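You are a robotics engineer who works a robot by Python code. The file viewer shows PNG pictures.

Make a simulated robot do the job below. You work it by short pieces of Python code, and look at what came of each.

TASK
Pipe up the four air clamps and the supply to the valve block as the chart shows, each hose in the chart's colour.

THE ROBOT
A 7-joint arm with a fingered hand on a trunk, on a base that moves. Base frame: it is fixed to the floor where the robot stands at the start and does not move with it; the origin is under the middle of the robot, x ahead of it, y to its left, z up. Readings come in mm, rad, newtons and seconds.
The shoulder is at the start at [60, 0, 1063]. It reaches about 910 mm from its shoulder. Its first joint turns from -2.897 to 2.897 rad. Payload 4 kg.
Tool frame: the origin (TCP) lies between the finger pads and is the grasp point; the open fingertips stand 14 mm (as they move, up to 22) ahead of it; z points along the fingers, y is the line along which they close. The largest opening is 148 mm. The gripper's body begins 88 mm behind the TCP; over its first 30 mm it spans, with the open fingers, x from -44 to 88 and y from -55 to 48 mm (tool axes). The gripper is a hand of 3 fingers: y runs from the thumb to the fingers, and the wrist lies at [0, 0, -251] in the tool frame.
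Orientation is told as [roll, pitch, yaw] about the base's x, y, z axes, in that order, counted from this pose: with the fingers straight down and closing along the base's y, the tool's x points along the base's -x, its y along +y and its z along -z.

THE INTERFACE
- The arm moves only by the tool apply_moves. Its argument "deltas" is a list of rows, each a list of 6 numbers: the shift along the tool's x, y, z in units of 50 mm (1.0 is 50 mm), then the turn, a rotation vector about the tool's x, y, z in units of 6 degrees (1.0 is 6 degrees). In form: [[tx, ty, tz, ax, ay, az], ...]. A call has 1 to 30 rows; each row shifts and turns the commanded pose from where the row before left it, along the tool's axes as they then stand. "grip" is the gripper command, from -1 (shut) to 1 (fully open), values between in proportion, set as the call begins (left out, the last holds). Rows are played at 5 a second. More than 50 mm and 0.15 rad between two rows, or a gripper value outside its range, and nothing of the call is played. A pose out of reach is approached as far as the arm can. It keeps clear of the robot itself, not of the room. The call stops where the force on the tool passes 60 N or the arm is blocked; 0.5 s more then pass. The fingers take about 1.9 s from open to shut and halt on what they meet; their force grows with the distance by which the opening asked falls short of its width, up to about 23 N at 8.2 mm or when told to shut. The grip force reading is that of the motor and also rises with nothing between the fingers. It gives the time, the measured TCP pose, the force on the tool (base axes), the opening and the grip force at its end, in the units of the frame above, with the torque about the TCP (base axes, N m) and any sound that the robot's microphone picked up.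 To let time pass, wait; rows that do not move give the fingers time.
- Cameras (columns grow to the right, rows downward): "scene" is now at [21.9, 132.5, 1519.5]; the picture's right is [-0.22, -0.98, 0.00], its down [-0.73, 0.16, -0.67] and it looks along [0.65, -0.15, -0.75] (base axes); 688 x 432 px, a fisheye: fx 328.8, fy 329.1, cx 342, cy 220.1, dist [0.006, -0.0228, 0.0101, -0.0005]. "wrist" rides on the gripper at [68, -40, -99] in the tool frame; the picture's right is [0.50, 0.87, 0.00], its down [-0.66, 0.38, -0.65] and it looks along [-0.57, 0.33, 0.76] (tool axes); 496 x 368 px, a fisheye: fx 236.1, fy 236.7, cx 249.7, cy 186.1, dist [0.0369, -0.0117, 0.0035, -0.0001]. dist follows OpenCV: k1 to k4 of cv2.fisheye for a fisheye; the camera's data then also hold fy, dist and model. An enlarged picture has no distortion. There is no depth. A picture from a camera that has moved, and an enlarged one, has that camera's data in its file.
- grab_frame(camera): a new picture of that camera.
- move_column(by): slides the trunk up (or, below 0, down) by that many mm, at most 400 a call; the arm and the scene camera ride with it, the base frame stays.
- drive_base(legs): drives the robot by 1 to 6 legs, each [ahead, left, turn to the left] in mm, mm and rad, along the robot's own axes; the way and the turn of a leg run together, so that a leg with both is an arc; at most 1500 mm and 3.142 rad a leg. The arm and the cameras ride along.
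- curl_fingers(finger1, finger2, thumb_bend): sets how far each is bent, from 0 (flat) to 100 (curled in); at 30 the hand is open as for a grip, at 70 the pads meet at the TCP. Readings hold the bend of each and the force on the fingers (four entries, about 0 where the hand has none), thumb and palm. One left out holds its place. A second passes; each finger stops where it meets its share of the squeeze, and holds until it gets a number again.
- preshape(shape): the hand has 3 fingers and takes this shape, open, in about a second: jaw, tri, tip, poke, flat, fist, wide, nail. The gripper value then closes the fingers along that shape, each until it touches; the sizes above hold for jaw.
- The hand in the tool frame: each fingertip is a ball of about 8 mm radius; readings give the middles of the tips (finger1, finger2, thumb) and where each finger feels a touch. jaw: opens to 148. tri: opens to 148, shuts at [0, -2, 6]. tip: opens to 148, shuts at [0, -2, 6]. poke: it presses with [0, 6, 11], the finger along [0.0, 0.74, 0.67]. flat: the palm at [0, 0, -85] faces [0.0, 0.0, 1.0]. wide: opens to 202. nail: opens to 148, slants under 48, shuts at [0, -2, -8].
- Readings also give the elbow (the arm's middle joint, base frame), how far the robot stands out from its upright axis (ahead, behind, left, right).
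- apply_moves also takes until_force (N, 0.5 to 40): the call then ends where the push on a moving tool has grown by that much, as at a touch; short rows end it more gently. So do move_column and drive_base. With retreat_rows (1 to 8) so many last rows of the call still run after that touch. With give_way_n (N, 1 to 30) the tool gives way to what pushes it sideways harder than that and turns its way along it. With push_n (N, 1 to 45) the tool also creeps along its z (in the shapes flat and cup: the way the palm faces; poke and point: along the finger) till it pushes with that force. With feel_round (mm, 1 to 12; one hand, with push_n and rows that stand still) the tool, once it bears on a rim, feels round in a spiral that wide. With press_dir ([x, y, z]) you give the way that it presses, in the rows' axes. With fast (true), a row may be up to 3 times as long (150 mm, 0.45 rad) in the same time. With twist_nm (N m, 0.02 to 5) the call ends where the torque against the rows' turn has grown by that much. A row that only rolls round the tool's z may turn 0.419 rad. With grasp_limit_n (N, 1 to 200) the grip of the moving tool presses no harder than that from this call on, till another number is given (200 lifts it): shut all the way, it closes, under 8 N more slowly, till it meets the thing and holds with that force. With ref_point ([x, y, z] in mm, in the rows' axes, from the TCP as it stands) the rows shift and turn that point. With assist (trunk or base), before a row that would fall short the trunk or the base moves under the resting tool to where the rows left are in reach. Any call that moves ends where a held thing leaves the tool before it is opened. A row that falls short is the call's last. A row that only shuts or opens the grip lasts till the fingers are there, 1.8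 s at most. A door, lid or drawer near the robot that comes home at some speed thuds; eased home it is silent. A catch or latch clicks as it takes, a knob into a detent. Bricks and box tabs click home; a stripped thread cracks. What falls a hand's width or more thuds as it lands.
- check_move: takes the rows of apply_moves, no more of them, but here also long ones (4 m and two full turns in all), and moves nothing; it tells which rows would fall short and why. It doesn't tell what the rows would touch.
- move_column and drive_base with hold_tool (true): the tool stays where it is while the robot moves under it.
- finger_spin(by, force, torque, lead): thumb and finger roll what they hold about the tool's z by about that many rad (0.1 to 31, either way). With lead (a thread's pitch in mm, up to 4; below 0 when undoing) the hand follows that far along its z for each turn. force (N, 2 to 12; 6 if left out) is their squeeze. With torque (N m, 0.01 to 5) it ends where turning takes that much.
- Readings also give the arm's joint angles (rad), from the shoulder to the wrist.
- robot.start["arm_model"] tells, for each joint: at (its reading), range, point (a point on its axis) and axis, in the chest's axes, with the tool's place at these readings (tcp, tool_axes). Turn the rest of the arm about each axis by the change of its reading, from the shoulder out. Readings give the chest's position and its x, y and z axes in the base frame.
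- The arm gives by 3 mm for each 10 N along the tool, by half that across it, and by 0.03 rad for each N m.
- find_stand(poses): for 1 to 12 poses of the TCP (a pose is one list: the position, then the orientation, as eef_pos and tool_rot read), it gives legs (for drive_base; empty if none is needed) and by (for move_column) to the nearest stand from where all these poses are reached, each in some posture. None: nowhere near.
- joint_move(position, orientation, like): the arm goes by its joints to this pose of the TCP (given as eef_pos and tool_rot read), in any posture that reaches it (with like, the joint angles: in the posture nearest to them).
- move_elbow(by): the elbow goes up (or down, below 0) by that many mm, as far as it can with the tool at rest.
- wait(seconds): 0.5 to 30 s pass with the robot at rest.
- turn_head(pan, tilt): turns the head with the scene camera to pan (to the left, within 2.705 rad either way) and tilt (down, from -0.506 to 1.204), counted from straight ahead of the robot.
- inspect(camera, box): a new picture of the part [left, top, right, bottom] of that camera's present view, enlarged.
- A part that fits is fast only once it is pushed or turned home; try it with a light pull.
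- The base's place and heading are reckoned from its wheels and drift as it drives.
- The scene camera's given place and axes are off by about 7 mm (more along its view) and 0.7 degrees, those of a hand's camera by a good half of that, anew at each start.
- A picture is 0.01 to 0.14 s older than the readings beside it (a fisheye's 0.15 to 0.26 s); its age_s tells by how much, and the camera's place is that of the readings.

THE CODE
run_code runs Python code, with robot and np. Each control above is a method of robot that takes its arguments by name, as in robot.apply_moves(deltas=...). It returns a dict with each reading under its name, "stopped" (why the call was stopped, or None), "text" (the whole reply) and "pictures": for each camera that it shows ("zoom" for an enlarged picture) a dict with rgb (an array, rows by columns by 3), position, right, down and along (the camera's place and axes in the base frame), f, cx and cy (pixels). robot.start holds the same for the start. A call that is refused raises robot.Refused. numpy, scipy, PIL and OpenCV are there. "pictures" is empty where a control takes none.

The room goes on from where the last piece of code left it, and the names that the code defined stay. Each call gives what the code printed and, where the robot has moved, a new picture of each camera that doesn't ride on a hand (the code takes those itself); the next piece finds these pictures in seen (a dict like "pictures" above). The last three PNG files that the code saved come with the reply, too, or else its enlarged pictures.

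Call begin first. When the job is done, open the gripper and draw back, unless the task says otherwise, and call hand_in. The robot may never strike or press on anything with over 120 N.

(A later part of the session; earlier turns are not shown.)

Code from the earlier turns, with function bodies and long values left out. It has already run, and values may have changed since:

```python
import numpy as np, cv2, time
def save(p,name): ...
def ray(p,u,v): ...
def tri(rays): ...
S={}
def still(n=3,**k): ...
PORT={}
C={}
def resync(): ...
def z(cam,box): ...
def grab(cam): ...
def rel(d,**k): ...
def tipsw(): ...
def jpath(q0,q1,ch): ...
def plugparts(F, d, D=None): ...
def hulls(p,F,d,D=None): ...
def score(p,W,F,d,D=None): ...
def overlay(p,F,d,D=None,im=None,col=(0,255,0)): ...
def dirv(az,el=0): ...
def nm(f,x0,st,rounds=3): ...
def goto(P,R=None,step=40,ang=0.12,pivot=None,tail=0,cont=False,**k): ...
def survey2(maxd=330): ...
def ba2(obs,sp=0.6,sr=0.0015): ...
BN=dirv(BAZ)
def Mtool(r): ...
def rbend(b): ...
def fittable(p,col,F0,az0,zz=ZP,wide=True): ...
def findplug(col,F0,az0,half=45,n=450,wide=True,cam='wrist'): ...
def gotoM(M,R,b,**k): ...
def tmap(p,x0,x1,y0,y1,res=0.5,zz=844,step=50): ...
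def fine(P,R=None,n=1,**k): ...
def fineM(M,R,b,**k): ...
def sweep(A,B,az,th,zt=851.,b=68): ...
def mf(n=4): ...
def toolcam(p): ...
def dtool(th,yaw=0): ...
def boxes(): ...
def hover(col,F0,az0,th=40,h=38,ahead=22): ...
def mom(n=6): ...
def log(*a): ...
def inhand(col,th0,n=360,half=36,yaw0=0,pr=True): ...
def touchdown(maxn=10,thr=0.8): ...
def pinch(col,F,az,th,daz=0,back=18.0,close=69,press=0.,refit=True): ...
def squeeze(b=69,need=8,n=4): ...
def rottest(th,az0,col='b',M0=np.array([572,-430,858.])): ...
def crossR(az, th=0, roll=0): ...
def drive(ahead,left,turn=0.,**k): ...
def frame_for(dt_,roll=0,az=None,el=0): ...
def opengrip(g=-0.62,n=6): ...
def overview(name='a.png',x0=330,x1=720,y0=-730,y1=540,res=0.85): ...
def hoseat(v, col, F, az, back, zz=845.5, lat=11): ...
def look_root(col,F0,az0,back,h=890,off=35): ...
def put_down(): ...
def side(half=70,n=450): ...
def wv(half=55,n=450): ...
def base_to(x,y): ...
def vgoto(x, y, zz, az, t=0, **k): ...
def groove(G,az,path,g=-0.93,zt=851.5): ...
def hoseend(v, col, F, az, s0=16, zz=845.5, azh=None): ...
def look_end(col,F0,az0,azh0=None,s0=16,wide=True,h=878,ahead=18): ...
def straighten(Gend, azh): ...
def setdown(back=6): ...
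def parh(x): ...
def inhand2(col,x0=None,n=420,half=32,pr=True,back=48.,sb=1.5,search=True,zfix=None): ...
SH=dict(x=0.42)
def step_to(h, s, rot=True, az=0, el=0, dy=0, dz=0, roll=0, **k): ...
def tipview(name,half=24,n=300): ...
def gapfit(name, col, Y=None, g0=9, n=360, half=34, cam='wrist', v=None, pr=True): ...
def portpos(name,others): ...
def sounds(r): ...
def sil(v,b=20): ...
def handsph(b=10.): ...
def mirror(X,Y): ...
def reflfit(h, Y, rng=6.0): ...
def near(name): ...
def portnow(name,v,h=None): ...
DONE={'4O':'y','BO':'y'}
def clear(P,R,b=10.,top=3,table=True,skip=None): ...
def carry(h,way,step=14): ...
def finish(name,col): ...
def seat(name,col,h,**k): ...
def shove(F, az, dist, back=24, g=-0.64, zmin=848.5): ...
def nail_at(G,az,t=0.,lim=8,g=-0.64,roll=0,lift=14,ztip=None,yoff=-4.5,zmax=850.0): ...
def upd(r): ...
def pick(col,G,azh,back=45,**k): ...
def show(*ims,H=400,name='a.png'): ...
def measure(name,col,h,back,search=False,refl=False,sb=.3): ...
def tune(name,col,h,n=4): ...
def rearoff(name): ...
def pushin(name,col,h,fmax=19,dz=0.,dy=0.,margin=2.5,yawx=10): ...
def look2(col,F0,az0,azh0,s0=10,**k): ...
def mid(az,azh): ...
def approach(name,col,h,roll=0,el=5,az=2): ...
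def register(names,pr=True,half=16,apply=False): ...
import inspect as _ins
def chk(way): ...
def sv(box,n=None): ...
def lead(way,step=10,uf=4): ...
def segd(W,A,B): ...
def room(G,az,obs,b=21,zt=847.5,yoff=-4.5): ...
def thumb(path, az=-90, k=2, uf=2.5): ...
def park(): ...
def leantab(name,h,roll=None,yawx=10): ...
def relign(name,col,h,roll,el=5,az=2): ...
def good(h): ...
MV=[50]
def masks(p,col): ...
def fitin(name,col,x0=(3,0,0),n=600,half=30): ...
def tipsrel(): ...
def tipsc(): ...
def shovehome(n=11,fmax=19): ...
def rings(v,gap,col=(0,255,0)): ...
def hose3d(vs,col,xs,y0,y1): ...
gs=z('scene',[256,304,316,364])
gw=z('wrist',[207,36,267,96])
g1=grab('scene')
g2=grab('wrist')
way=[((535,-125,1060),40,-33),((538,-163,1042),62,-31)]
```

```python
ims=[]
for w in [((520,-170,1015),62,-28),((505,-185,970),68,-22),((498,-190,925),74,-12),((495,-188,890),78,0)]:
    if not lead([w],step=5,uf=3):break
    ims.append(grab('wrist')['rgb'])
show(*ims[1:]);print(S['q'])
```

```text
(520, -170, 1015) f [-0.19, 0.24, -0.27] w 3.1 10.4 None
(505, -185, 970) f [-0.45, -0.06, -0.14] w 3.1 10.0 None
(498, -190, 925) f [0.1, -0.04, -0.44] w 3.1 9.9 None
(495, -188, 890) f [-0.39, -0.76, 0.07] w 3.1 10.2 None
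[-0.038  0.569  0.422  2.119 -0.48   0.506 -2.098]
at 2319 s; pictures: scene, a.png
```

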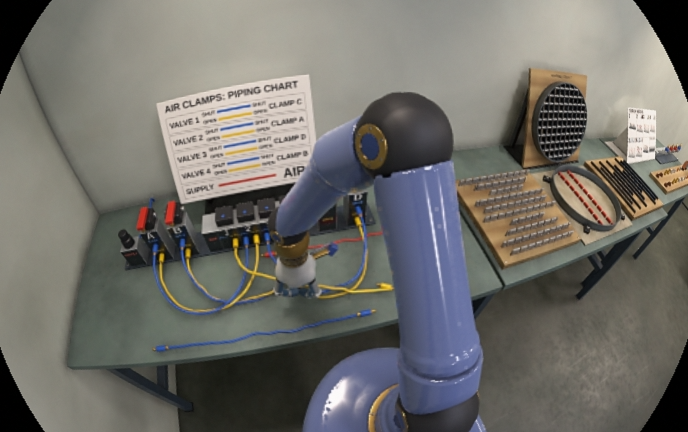

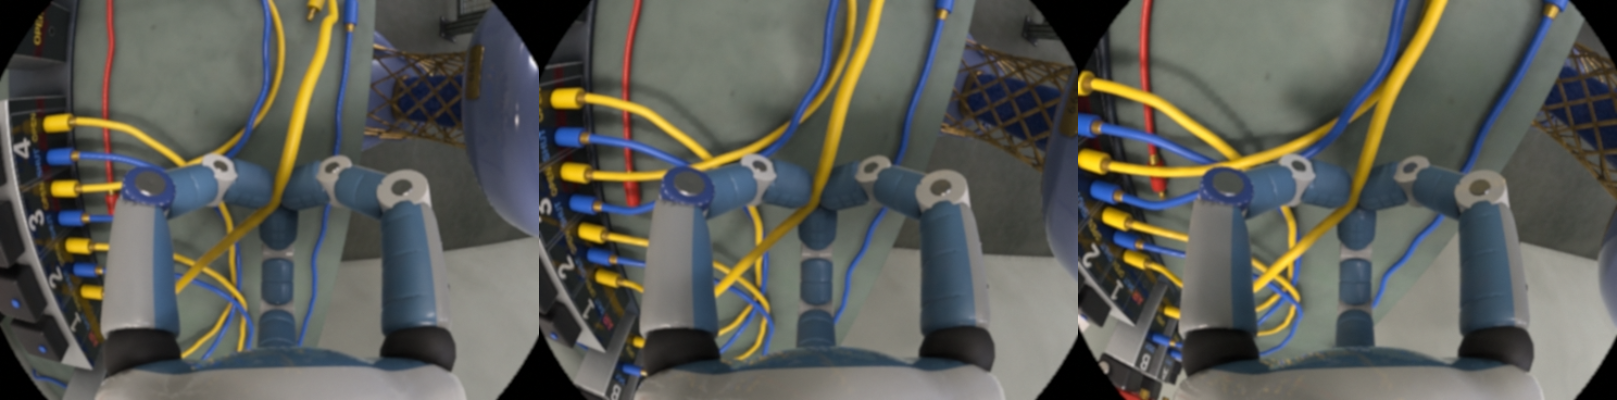

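```python
lead([((492,-186,866),84,0)],step=4,uf=3)
upd(robot.wait(seconds=5))
still(8,grip=-0.66);rel([0,0,50],step=8,cont=True)
vgoto(520,-200,980,20);park();overview('b.png',x0=300)
```

```text
(492, -186, 866) f [-0.02, 0.02, 0.15] w 3.1 9.8 None
goto off by [-11.9  -2.7  -7.2] 0.042 
q [ 0.983  0.717 -0.168  1.077  0.113  1.36  -2.009]
at 2338 s; pictures: scene, b.png
```

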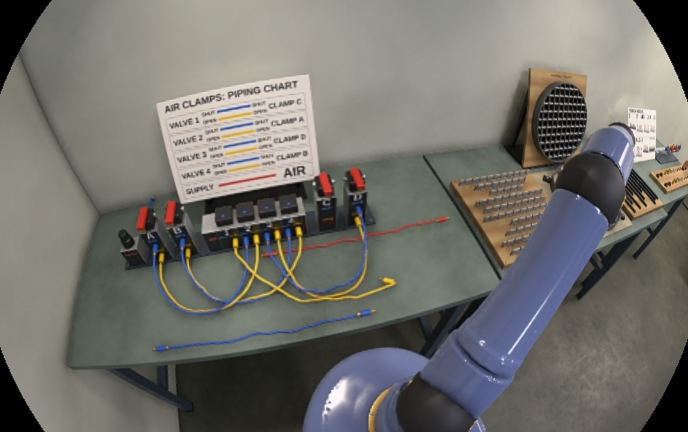

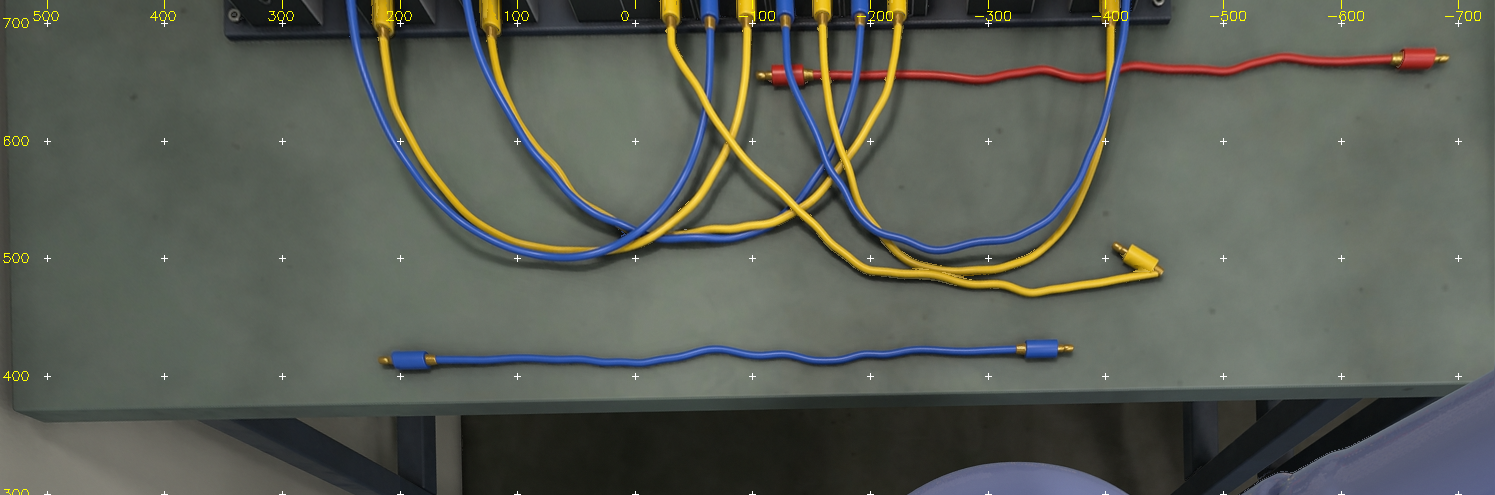

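```python
vgoto(520,-450,980,-110);still(8,grip=-0.2)
vgoto(545,-420,915,-110)
im=tmap(grab('wrist'),430,590,-520,-340,res=0.35,zz=846);save(im,'a.png');print(S['P']-C['P'])
```

```text
[-3.8 -1.2 -4.2]
at 2344 s; pictures: scene, a.png
```

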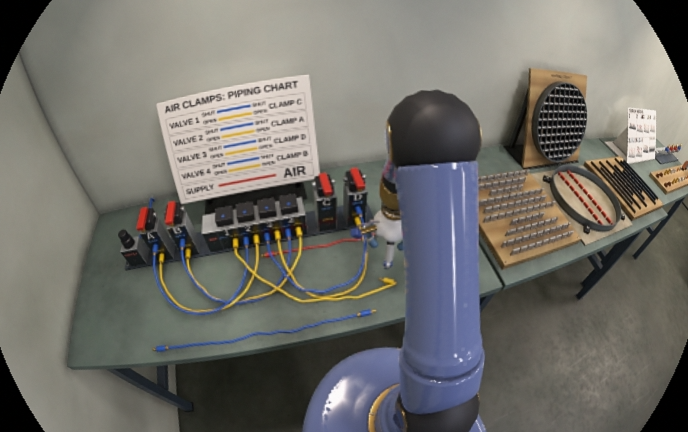

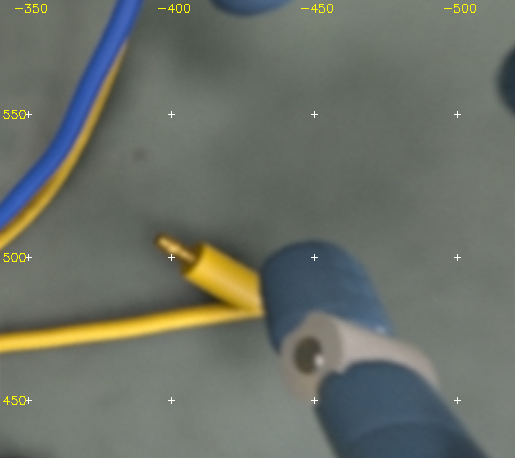

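```python
resync()
A=np.array([481.5,-435.])
path=[(490,-394.5,851)]+[(*(A+[-4*min(1,(70-a)/100),0]+42*dirv(a)[:2]),849.5) for a in (65,50,35,20,5,-10,-25,-40,-52,-62)]
thumb(path,az=-115)
rel([0,0,30]);still(5,grip=-0.6);vgoto(520,-440,925,-90)
im=tmap(grab('wrist'),410,570,-540,-340,res=0.35,zz=846);save(im,'a.png');print(S['P']-C['P'])
```

```text
land [ 489.5 -394.   853.8] None
[0.5 0.4 1.6]
at 2366 s; pictures: scene, a.png
```

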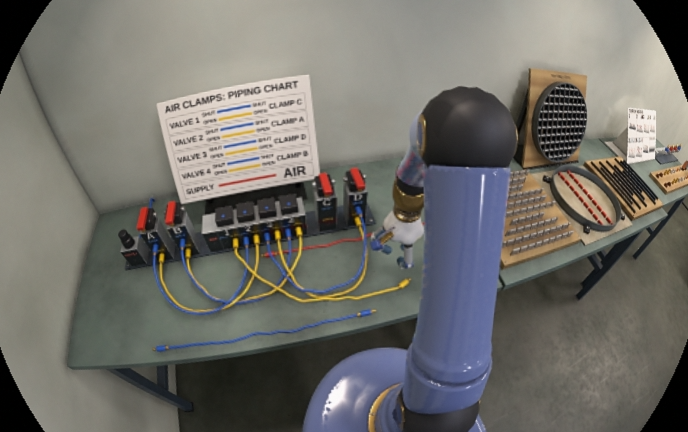

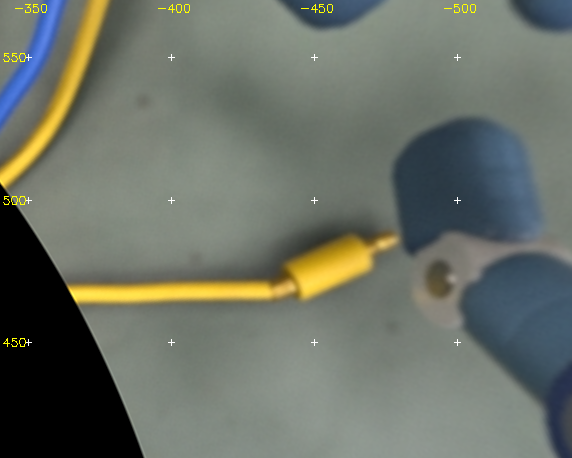

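```python
still(6,grip=-0.2)
A=np.array([468,-435.])
thumb([(*(A+43*dirv(a)[:2]),849.5) for a in (-45,-58,-68,-77)],az=-115)
rel([0,0,20]);still(5,grip=-0.6)
F,az,G,azh,im0=look2('y',[468,-469],-88,-90,s0=9.2);show(im0)
```

```text
land [ 496.9 -466.6  849. ] None
  F [ 461.5 -465.7  847. ] az -80.3 q 0.84 G [ 456.9 -423.1  845.5] azh -93.9
  F [ 459.7 -465.7  847. ] az -80.7 q 0.97 G [ 455.7 -423.   845.5] azh -93.9
at 2381 s; pictures: scene, a.png
```

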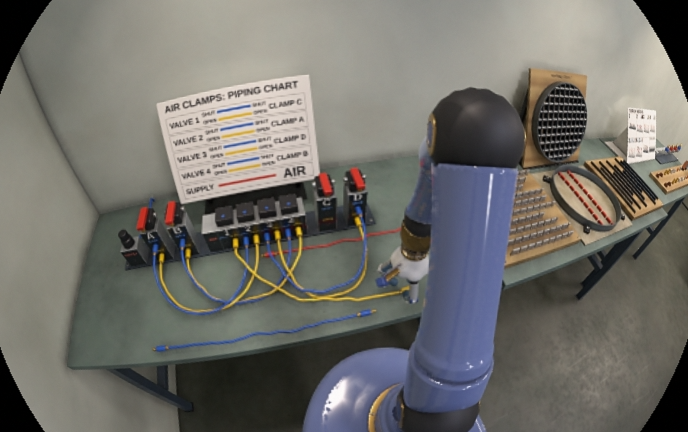

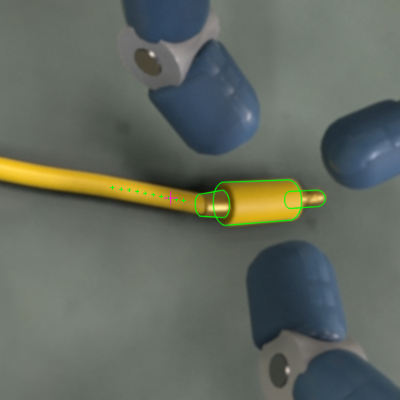

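```python
h,ok=pick('y',G,-84,back=45,g=-0.62,lim=10);print(ok,S['r']['fingertips'],S['r']['finger forces'])
h2=inhand2('y',x0=h['x'],back=45,sb=5)
show(h['im'],h2['im'])
```

```text
nail z [848.8 848.4 848.2] -> [848.7 848.2 848.2] w 4.6 lifted w 4.5 gf 9.4
  inhand F [-45.3  -6.2  -5.6] el -3.5 yaw -2.7 q 0.91 tip [-59.8  -6.8  -4.7] gf 9.4 0.0
True [[8.8, 5.1, -8.2], [-6.2, 4.0, -7.8], [0.2, -10.7, -7.9]] [0.0, 0.0, 0.0, 0.1, 0.0, 0.0]
  inhand F [-45.4  -6.1  -5.6] el -3.4 yaw -2.7 q 0.91 tip [-59.9  -6.8  -4.7] gf 9.4 0.0
at 2393 s; pictures: scene, a.png
```

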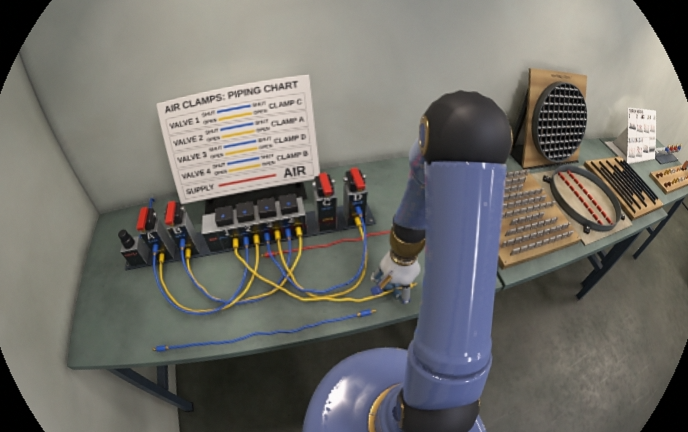

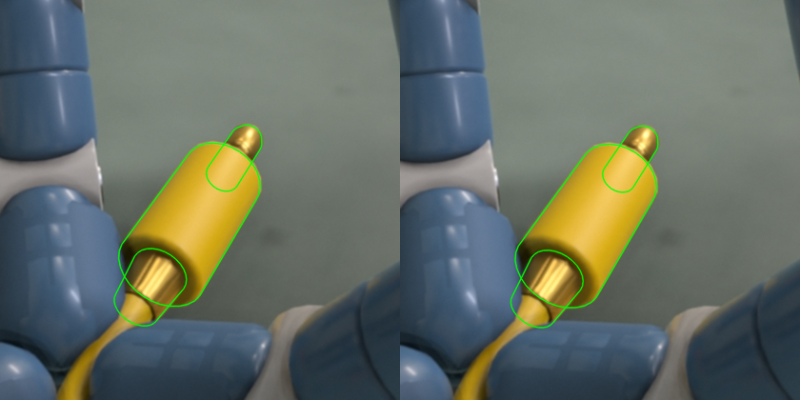

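```python
p=PORT['CO'];print(p)
rel([0,0,45],step=8)
carry(h,[([500,-440,938],-65),([560,-365,948],-38),([620,-312,925],-10),([p[0]-34,p[1]+1,p[2]+8],1,0)])
print(register([n for n in near('CO') if n not in DONE],apply=True),SH['x'])
MV[0]=50
h=approach('CO','y',h);good(h);print(clear(C['P'],C['R'],b=10,table=False))
show(h['im'],grab('wrist')['rgb'])
```

```text
[ 691.977 -298.572  877.972]
  board shift [ 4.06  0.51 -0.69] ['CO', 'CS'] [0.05 0.05]
[0. 0. 0.] 0.0
  tip-port [-1.7  1.4 -1.5] axis az 3.5 el 3.8 hand el -4.4 yaw -3.0 back 48.5 q 0.95 ring 0.74 refl 4.50 (28)
  tip-port [-3.  -0.8 -0.7] axis az 2.4 el 6.1 hand el -2.1 yaw -4.2 back 48.1 q 0.96 ring 0.74 refl -0.50 (40)
  tip-port [-2.6  0.3  0. ] axis az 2.6 el 5.6 hand el -2.6 yaw -3.9 back 46.8 q 0.97 ring 0.72 refl -1.75 (35)
  check 0.0 35.19437 [-2.6  0.3  0. ]
[(18.2, 'clC', (-45, 26, -41)), (25.1, 'padC', (-19, 11, -118)), (26.7, 'hanC', (0, 0, -148))]
at 2407 s; pictures: scene, a.png
```

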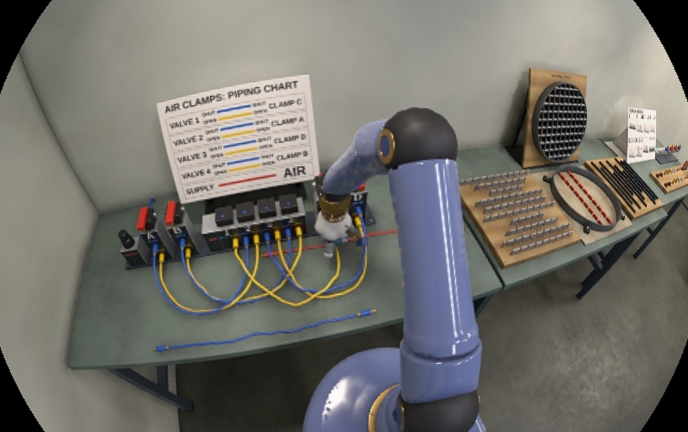

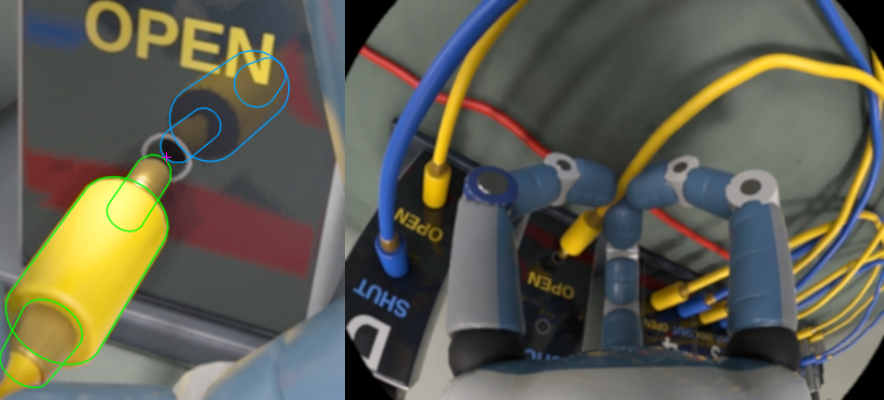

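```python
ok,im=seat('CO','y',h,margin=4);print(ok);show(im)
if ok: park();overview('b.png')
```

```text
lean 4 -0.5:-0.3 1.5:-0.2 3:0.1 4.2:0.0 5.4:0.2 6.6:0.8 7.8:2.3 8.4:1.7 9:2.8 9.6:4.5 11.1:3.4 12.6:3.7 14.1:7.2 15.6:8.8 17.1:9.1 18.6:9.7 20.1:11.3 21.1:8.3 ['heard: snap']
  pull [-4.1, -2.4, 1.5, 2.7]
  gap 1.3 az -1.5 el 1.9 [-0.1  0.4]
  DONE ['4O', 'BO', '4S', 'BS', '3O', 'DO', '3S', 'DS', '2O', 'AO', '2S', 'AS', '1O', 'CO']
True
q [ 1.084  0.717  0.051  1.072 -0.037  1.354 -1.918]
at 2444 s; pictures: scene, a.png, b.png
```

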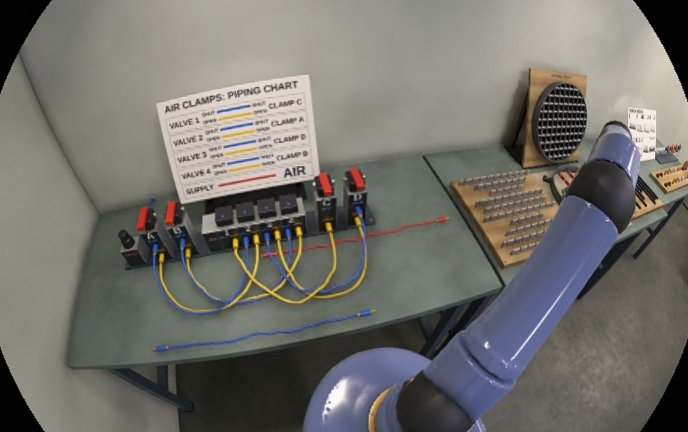

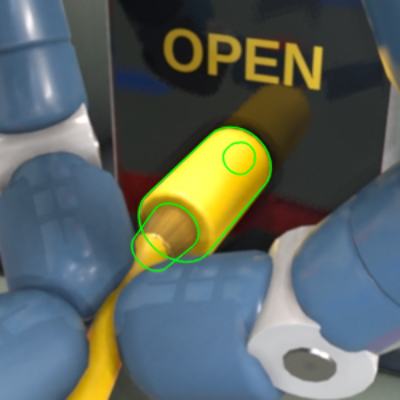

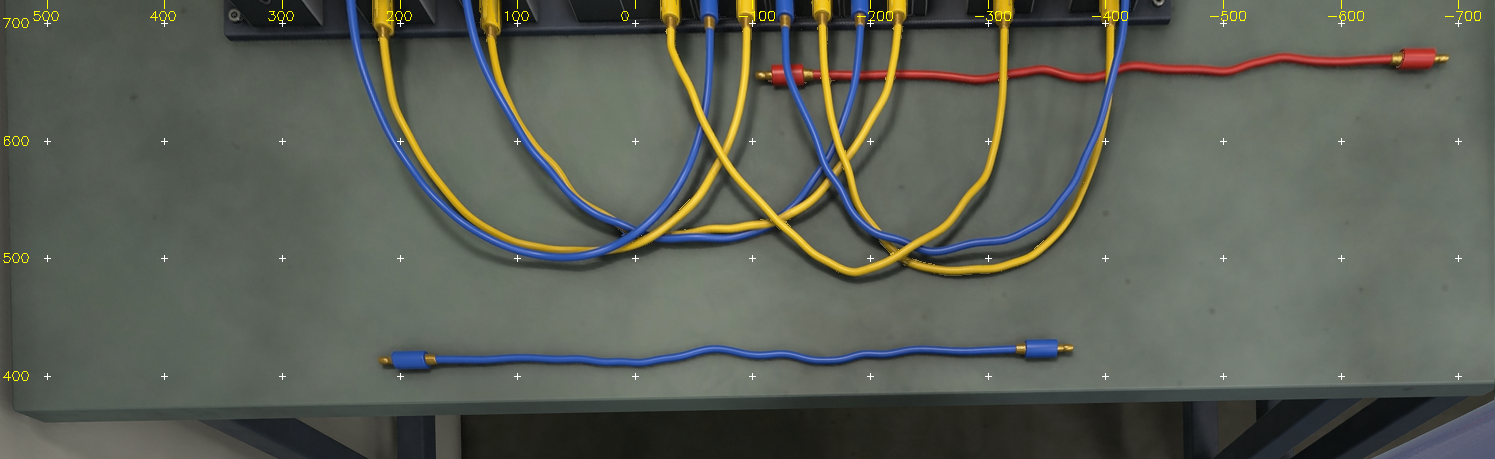

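```python
vgoto(520,-300,1040,20);vgoto(480,60,980,90);r=still(10,grip=1);print(S['q'])
R=crossR(90);tt=np.array(r['fingertips'][1])
def two(path):
    for i,(x,y,zz,a) in enumerate(path):
        R=crossR(a);P=np.array([x,y,zz])-R@tt
        if i==0: goto(P+[0,0,30],R,step=20,tail=2,cont=True);fine(P+[0,0,10],R);goto(P,step=1.5,until_force=2.5,tail=2);print(tipsw().round(1))
        else:
            r=goto(P,R,step=3,tail=1,until_force=4)
            if r.get('stopped'): print(r['stopped']);break
    rel([0,0,40],step=8,tail=2,cont=True)
two([(392,160,850,90),(400,160,849.5,90),(425,160,849.5,88),(450,158,849.5,85)])
rel([0,0,50]);still(8,grip=-0.6);park();overview('b.png')
```

```text
[-0.394  0.812  0.735  1.457 -0.576  1.1   -1.909]
[[392.7  16.8 852.5]
 [392.3 159.4 852.7]
 [515.7  88.6 853.7]]
q [ 1.115  0.71   0.086  1.073 -0.052  1.361 -1.915]
at 2479 s; pictures: scene, b.png
```

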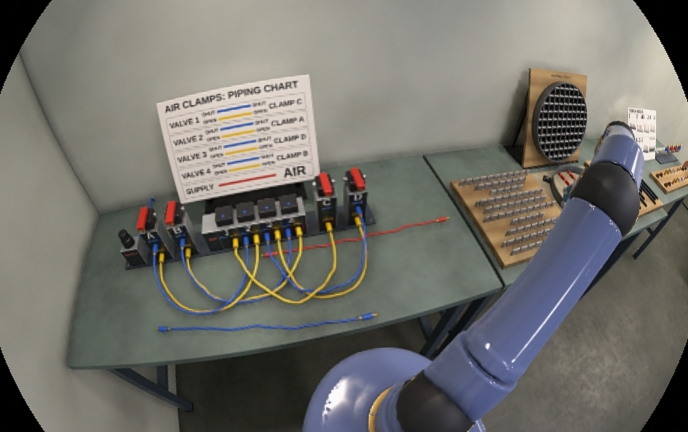

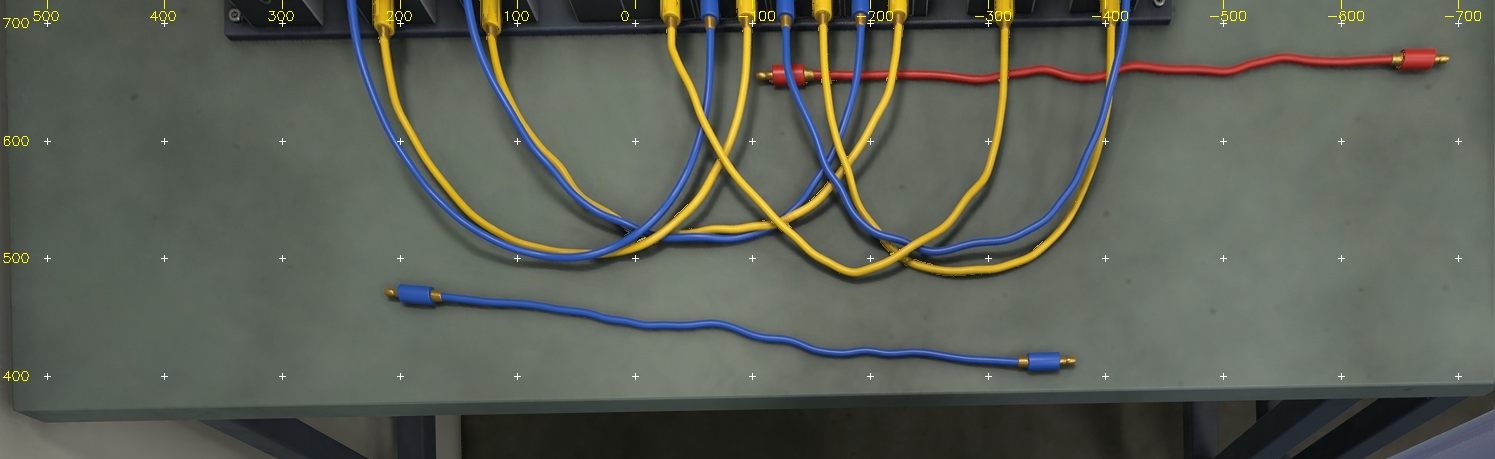

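```python
vgoto(500,-450,1020,-70);vgoto(420,-335,930,-92)
F,az,G,azh,im0=look2('b',[409,-354],-91,-95,s0=9.0)
h,ok=pick('b',G,mid(az,azh),back=45,g=-0.62,lim=10);print(ok,S['r']['fingertips'],S['r']['finger forces'],S['q'])
show(im0,h['im'])
```

```text
F [ 408.7 -348.8  847. ] az -88.2 q 0.78 G [ 408.7 -305.9  845.5] azh -92.4
  nail z [847.5 847.8 847.8] -> [849.1 847.7 847.4] w 5.0 lifted w 3.9 gf 4.2
  inhand F [-44.8  -4.4  -3.2] el -3.5 yaw 0.5 q 0.78 tip [-59.3  -4.3  -2.3] gf 4.2 0.4
True [[6.8, 6.0, -9.2], [-5.2, 3.8, -7.8], [0.0, -12.5, -7.5]] [0.0, 0.4, 0.0, 0.0, 0.1, 0.0] [-0.038  0.469  0.087  2.466 -0.178  0.211  0.295]
at 2496 s; pictures: scene, a.png
```

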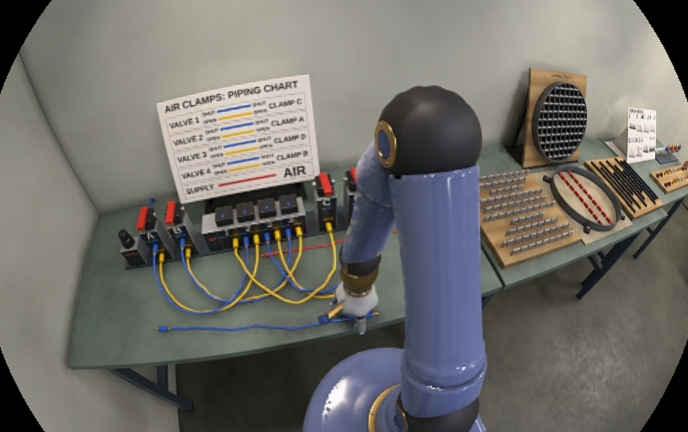

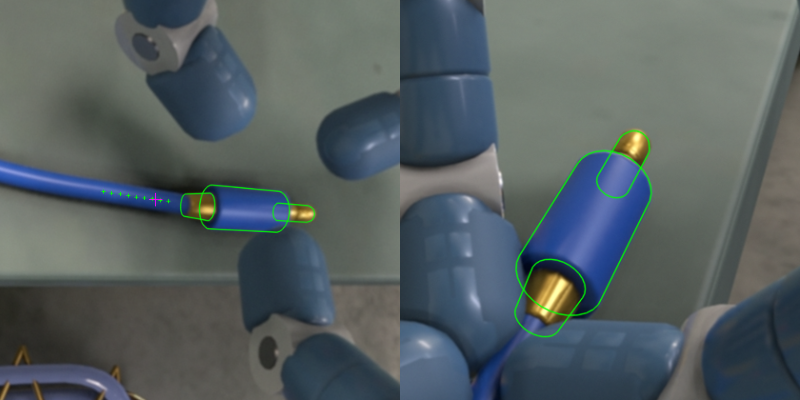

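```python
p=PORT['CS'];print(p)
rel([0,0,30],step=8);ims=[]
for w in [([490,-365,915],-88),([570,-360,935],-72),([620,-335,935],-38)]:
    carry(h,[w],step=10);ims.append(sv([130,240,330,400]))
show(*ims)
```

```text
[ 696.036 -298.06   922.972]
at 2505 s; pictures: scene, a.png
```

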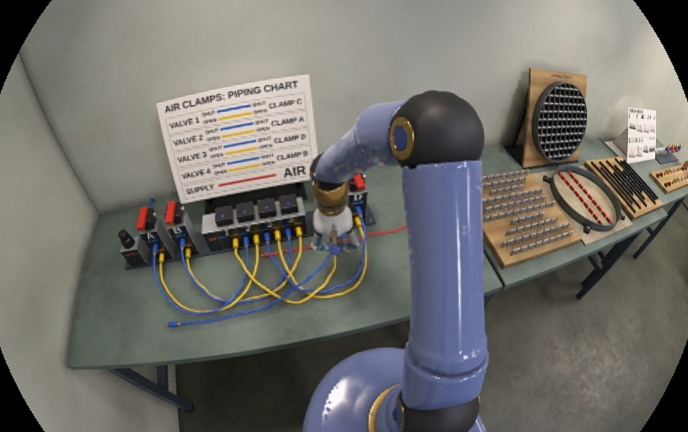

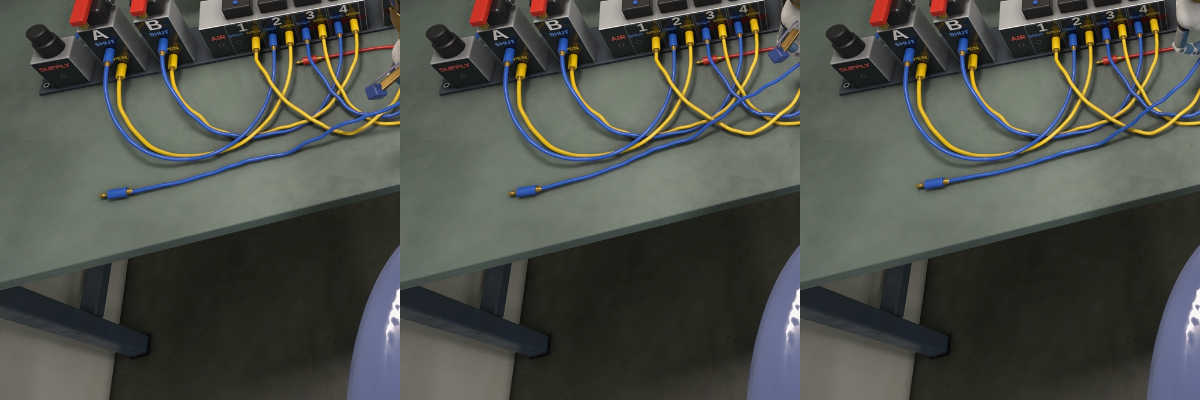

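```python
carry(h,[([p[0]-34,p[1],p[2]+6],1,0)],step=8)
SH['x']=0.
print(register([n for n in near('CS') if n not in DONE]),SH['x'])
h=approach('CS','b',h,roll=0,el=9);good(h);print(clear(C['P'],C['R'],b=10,table=False))
show(h['im'],sv([130,240,330,400]))
```

```text
rings 1
[ 0.   0.1 -1.1] 0.0
  rings 1
  tip-port [-6.   0.1  1.4] axis az 2.4 el 8.9 hand el -2.0 yaw -2.7 back 43.9 q 0.88 ring 0.77 refl -1.50 (25)
  tip-port [-2.9  1.1  0.1] axis az 2.5 el 8.7 hand el -2.2 yaw -2.6 back 45.4 q 0.87 ring 0.73 refl 2.00 (25)
  tip-port [-3.1  0.1 -0.1] axis az 2.6 el 8.7 hand el -2.3 yaw -2.6 back 45.0 q 0.89 ring 0.74 refl -0.50 (24)
  check 0.0 23.922022 [-3.1  0.1 -0.1]
[(11.7, 'hanC', (-26, 15, -103)), (15.6, 'clC', (-45, 26, -41)), (17.3, 'padC', (-26, 15, -103))]
at 2514 s; pictures: scene, a.png
```

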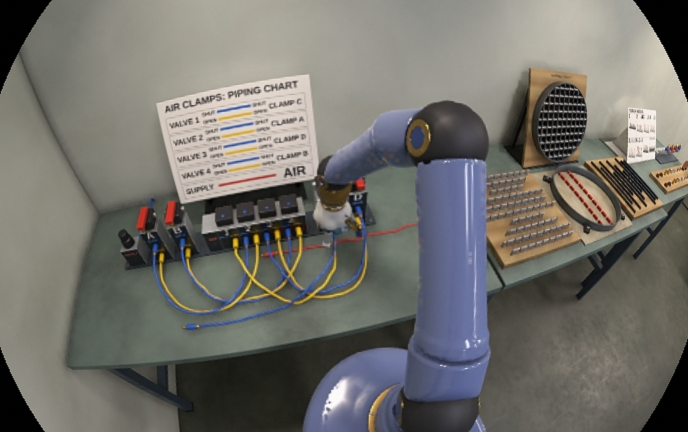

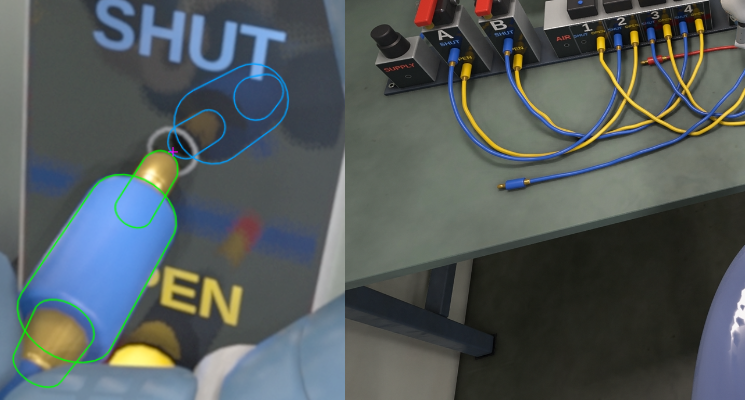

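```python
ok,im=seat('CS','b',h,margin=5.5);print(ok);show(im)
if ok: park();overview('b.png')
```

```text
lean 6 -0.5:-0.1 1.5:0.1 3:-0.1 4.2:-0.3 5.4:0.4 6.6:2.5 7.2:5.0 7.8:3.2 8.4:3.8 9.9:3.0 11.4:4.1 12.9:6.0 14.4:8.2 15.9:10.2 17.4:11.6 18.9:9.0 ['heard: snap']
  pull [-3.0, -2.8, -0.7, 2.3]
  gap 0.2 az 1.2 el 1.0 [-0.2  0. ]
  DONE ['4O', 'BO', '4S', 'BS', '3O', 'DO', '3S', 'DS', '2O', 'AO', '2S', 'AS', '1O', 'CO', 'CS']
True
q [ 1.222  0.716  0.284  1.087 -0.188  1.358 -1.845]
at 2550 s; pictures: scene, a.png, b.png
```

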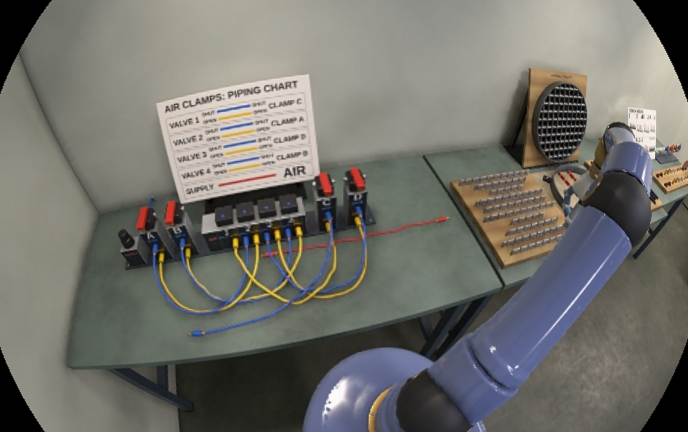

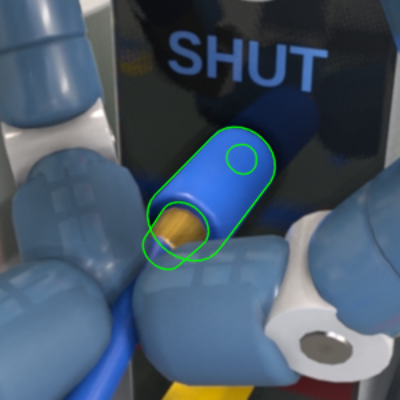

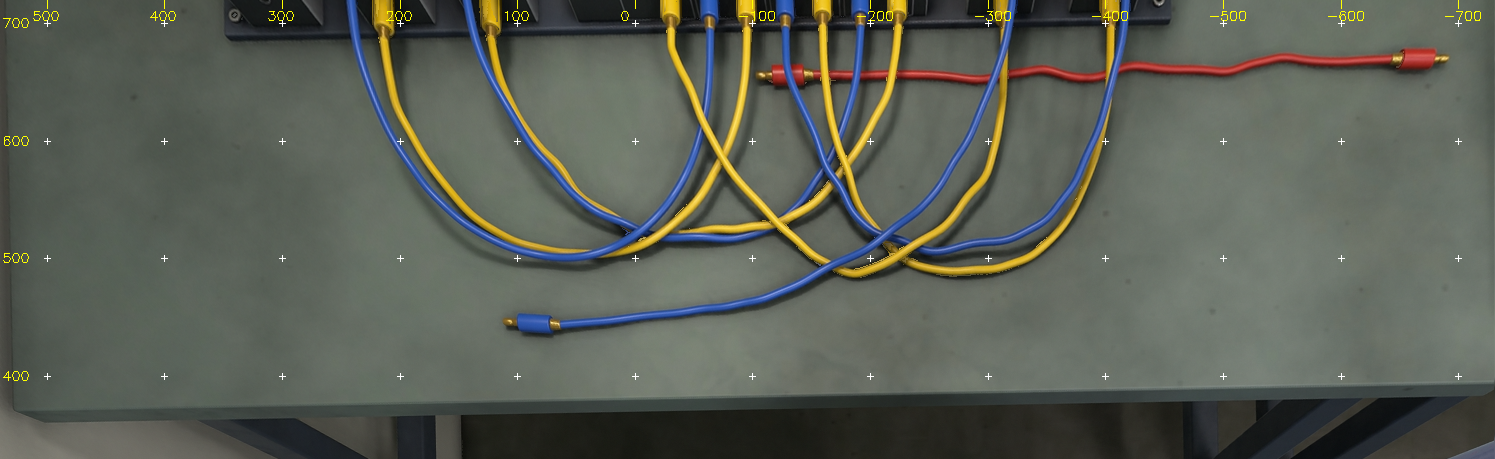

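```python
vgoto(520,-300,1040,20);vgoto(460,70,960,90)
F,az,G,azh,im0=look2('b',[440,100],87,94,s0=9.0)
h,ok=pick('b',G,mid(az,azh),back=45,g=-0.62,lim=10);print(ok,S['r']['fingertips'],S['r']['finger forces'],S['q'])
show(im0,h['im'])
```

```text
F [439.3  97.6 847. ] az 85.2 q 0.56 G [438.3  54.9 845.5] azh 98.3
  nail z [848.  847.3 848.5] -> [847.3 848.6 847.1] w 2.9 lifted w 3.1 gf 6.1
  inhand F [-44.9  -5.1  -6.6] el 2.2 yaw -3.8 q 0.78 tip [-59.3  -6.1  -7.1] gf 6.1 0.0
True [[10.1, 5.3, -6.7], [-6.6, 5.7, -7.8], [1.0, -12.0, -7.1]] [0.0, 0.0, 0.0, 0.1, 0.0, 0.0] [-0.377  0.984  0.782  1.658 -0.864  0.883 -1.656]
at 2569 s; pictures: scene, a.png
```

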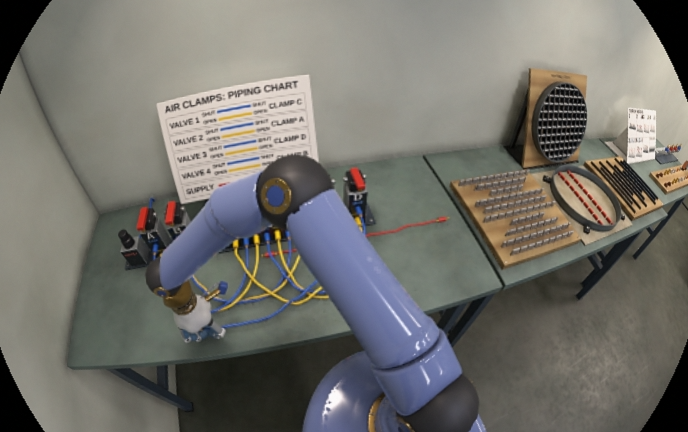

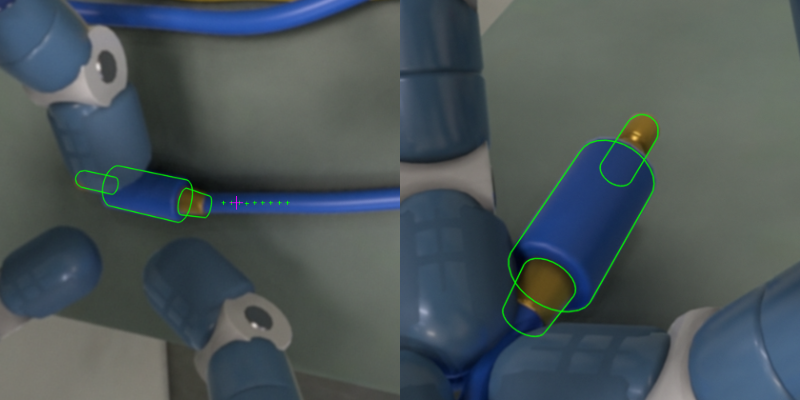

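```python
p=PORT['1S'];print(p)
rel([0,0,40],step=8)
carry(h,[([490,100,922],75),([560,70,928],50),([620,25,922],18,-10),([p[0]-38,p[1]+2,p[2]+9],1,-21)])
print(register([n for n in near('1S') if n not in DONE],apply=True),SH['x'])
h=approach('1S','b',h,roll=-22);good(h);leantab('1S',h)
show(h['im'],grab('wrist')['rgb'])
```

```text
[691.544  -3.094 882.972]
  board shift [-4.45  0.13  0.22] ['1S', 'AIR'] [0.19 0.19]
[0. 0. 0.] 0.0
  tip-port [-4.2  0.1 -2.1] axis az 1.9 el 4.0 hand el 5.8 yaw -2.8 back 45.3 q 0.84 ring 0.86 refl 0.50 (30)
  tip-port [-2.9  0.5 -1. ] axis az 1.8 el 4.4 hand el 6.2 yaw -3.1 back 47.3 q 0.84 ring 0.78 refl 3.00 (34)
  tip-port [-2.5 -0.4  0. ] axis az 1.4 el 7.9 hand el 9.2 yaw -4.7 back 49.2 q 0.75 ring 0.74 refl 3.00 (24)
  check 0.0 23.863525 [-2.5 -0.4  0. ]
None 0 [(-8.2, 'block', (-45, 26, -41)), (9.9, 'hanB', (0, 0, -190))]
None 4 [(-4.3, 'block', (-45, 26, -41)), (12.6, 'plug1O', (0, -24, -12))]
None 8 [(-0.2, 'block', (-45, 26, -41)), (11.7, 'plug1O', (0, -24, -12))]
None 12 [(4.1, 'block', (-45, 26, -41)), (10.8, 'plug1O', (0, -24, -12))]
None 16 [(7.5, 'block', (-45, 26, -41)), (10.1, 'plug1O', (0, -24, -12))]
None 20 [(9.8, 'block', (-45, 26, -41)), (10.1, 'plug1O', (0, -24, -12))]
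at 2584 s; pictures: scene, a.png
```

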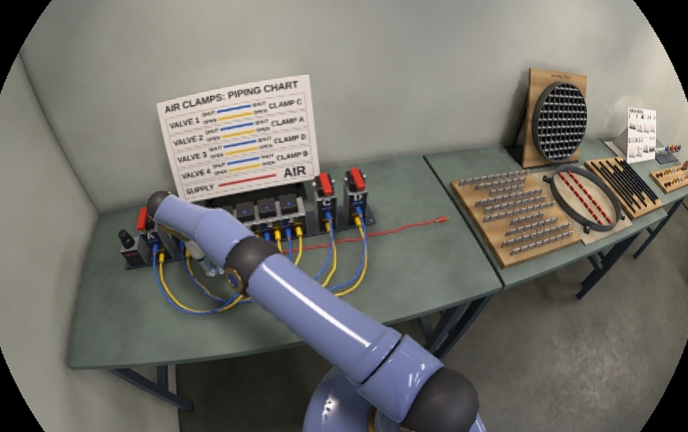

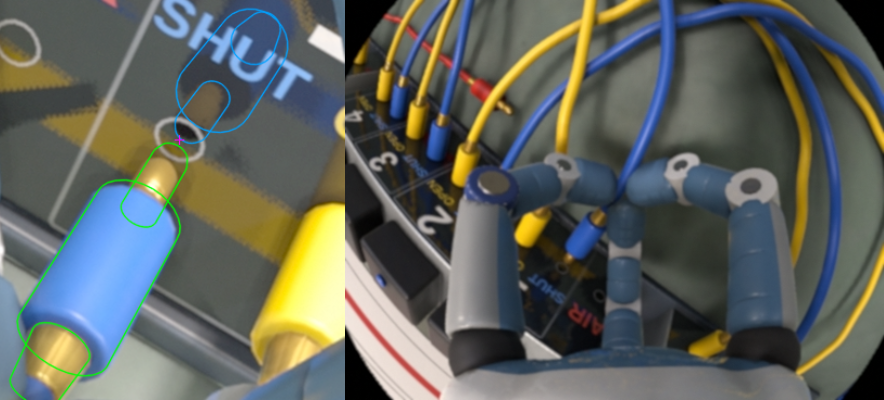

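```python
rel(-BN*7,step=4,tail=3)
MV[0]=118
h=dict(inhand2('b',x0=np.array([-45,-5.1,-6.6,2.2,-3.8]),back=45.5,sb=1,half=40,n=520),back=45.5);im0=h['im']
h=measure('1S','b',h,45.5);print(h['e'],h['x'])
h=relign('1S','b',h,-22,el=6);good(h);print(clear(C['P'],C['R'],b=10,table=False))
show(im0,h['im'])
```

```text
inhand F [-45.1  -3.5  -7.2] el -0.9 yaw 0.2 q 0.79 tip [-59.6  -3.4  -7. ] gf 4.7 0.2
[-12.377   0.278  -2.506] [-45.443  -3.4    -6.949  -0.569  -0.05 ]
  tip-port [-4.6 -0.4 -1. ] axis az 2.0 el 6.4 hand el 0.3 yaw -0.2 back 46.2 q 0.84 ring 0.80 refl 1.00 (31)
  tip-port [-3.3 -0.4 -0.5] axis az 2.2 el 6.8 hand el 0.7 yaw -0.3 back 46.2 q 0.85 ring 0.77 refl 0.00 (30)
  check 0.0 29.714827 [-3.3 -0.4 -0.5]
[(10.3, 'block', (-45, 26, -41)), (22.1, 'plug1O', (0, -32, -14)), (32.7, 'hanB', (0, 0, -190))]
at 2588 s; pictures: scene, a.png
```

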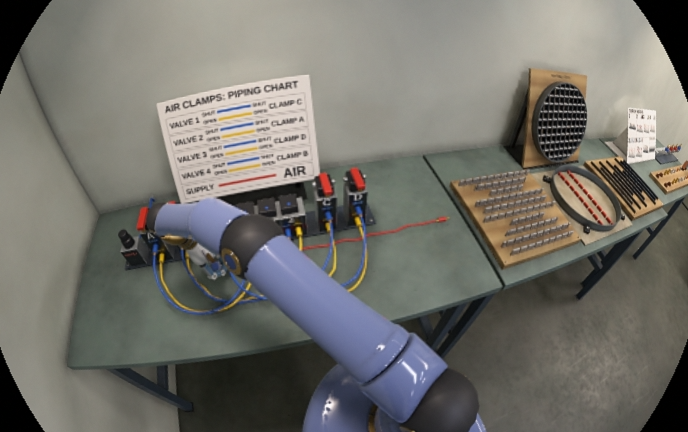

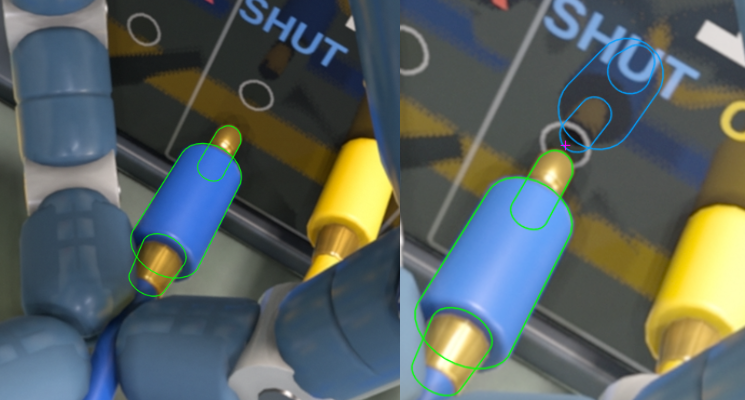

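```python
ok,im=seat('1S','b',h);print(ok);show(im)
if ok: MV[0]=50;park();overview('b.png')
```

```text
lean 11 -0.5:0.3 1.5:-0.4 3:-0.3 4.2:0.4 5.4:1.1 6.6:2.3 7.2:2.0 7.8:3.1 8.4:3.5 9.9:3.0 11.4:2.9 12.9:4.9 14.4:6.7 15.9:9.8 17.4:10.4 18.9:11.8 19.9:9.1 ['heard: snap']
  pull [-4.6, -2.6, -1.2, 0.7, 3.7]
  gap -0.3 az 1.9 el 0.6 [-0.3  0.3]
  DONE ['4O', 'BO', '4S', 'BS', '3O', 'DO', '3S', 'DS', '2O', 'AO', '2S', 'AS', '1O', 'CO', 'CS', '1S']
True
q [ 1.161  0.721  0.183  1.065 -0.133  1.372 -1.873]
at 2629 s; pictures: scene, a.png, b.png
```

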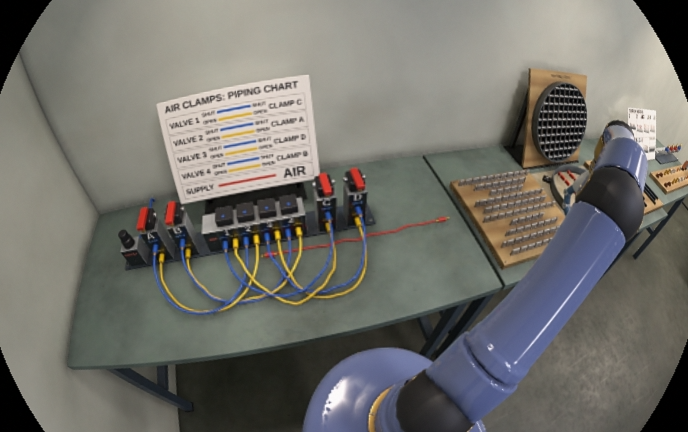

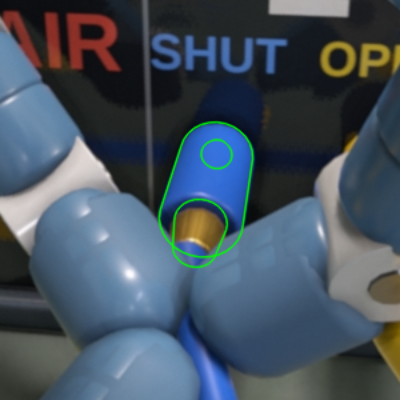

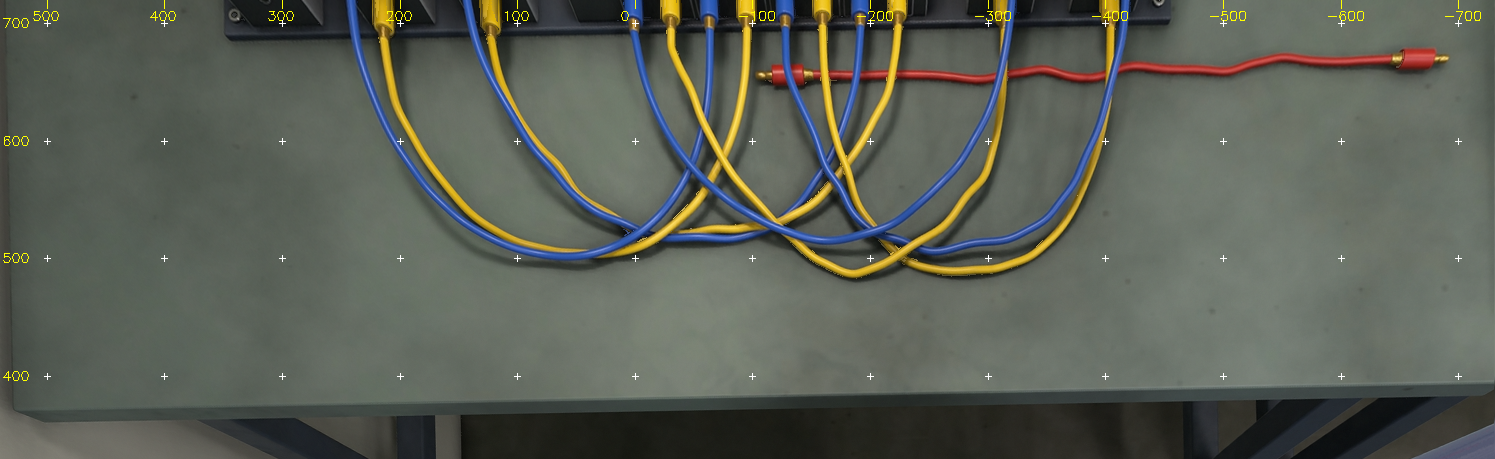

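```python
base_to(70,-400)
vgoto(620,-640,960,-90);still(3,grip=-0.6)
F,az,G,azh,im0=look2('r',[662,-672],-90,-90,s0=9.0)
h,ok=pick('r',G,mid(az,azh),back=45,g=-0.62,lim=12);print(ok,S['r']['fingertips'],S['r']['finger forces'],S['q'])
show(im0,h['im'])
```

```text
base [68.8, -394.5, 0.005]  [407.0, 343.0, 322.0, 562.0]
  F [ 663.7 -660.1  847. ] az -89.3 q 0.90 G [ 663.3 -617.1  845.5] azh -88.7
  F [ 664.7 -659.7  847. ] az -89.7 q 0.82 G [ 664.4 -616.7  845.5] azh -89.2
  nail z [848.1 848.1 847.4] -> [847.  848.1 847.3] w 4.5 lifted w 3.8 gf 11.8
  inhand F [-46.4  -4.5  -3.9] el -3.6 yaw -1.4 q 0.79 tip [-60.9  -4.8  -3. ] gf 11.8 0.0
True [[7.6, 5.3, -8.4], [-5.0, 4.6, -7.6], [0.1, -12.0, -8.7]] [0.0, 0.0, 0.0, 0.1, 0.0, 0.0] [ 0.4    1.021  0.033  1.21  -0.038  0.911 -0.367]
at 2646 s; pictures: scene, a.png
```

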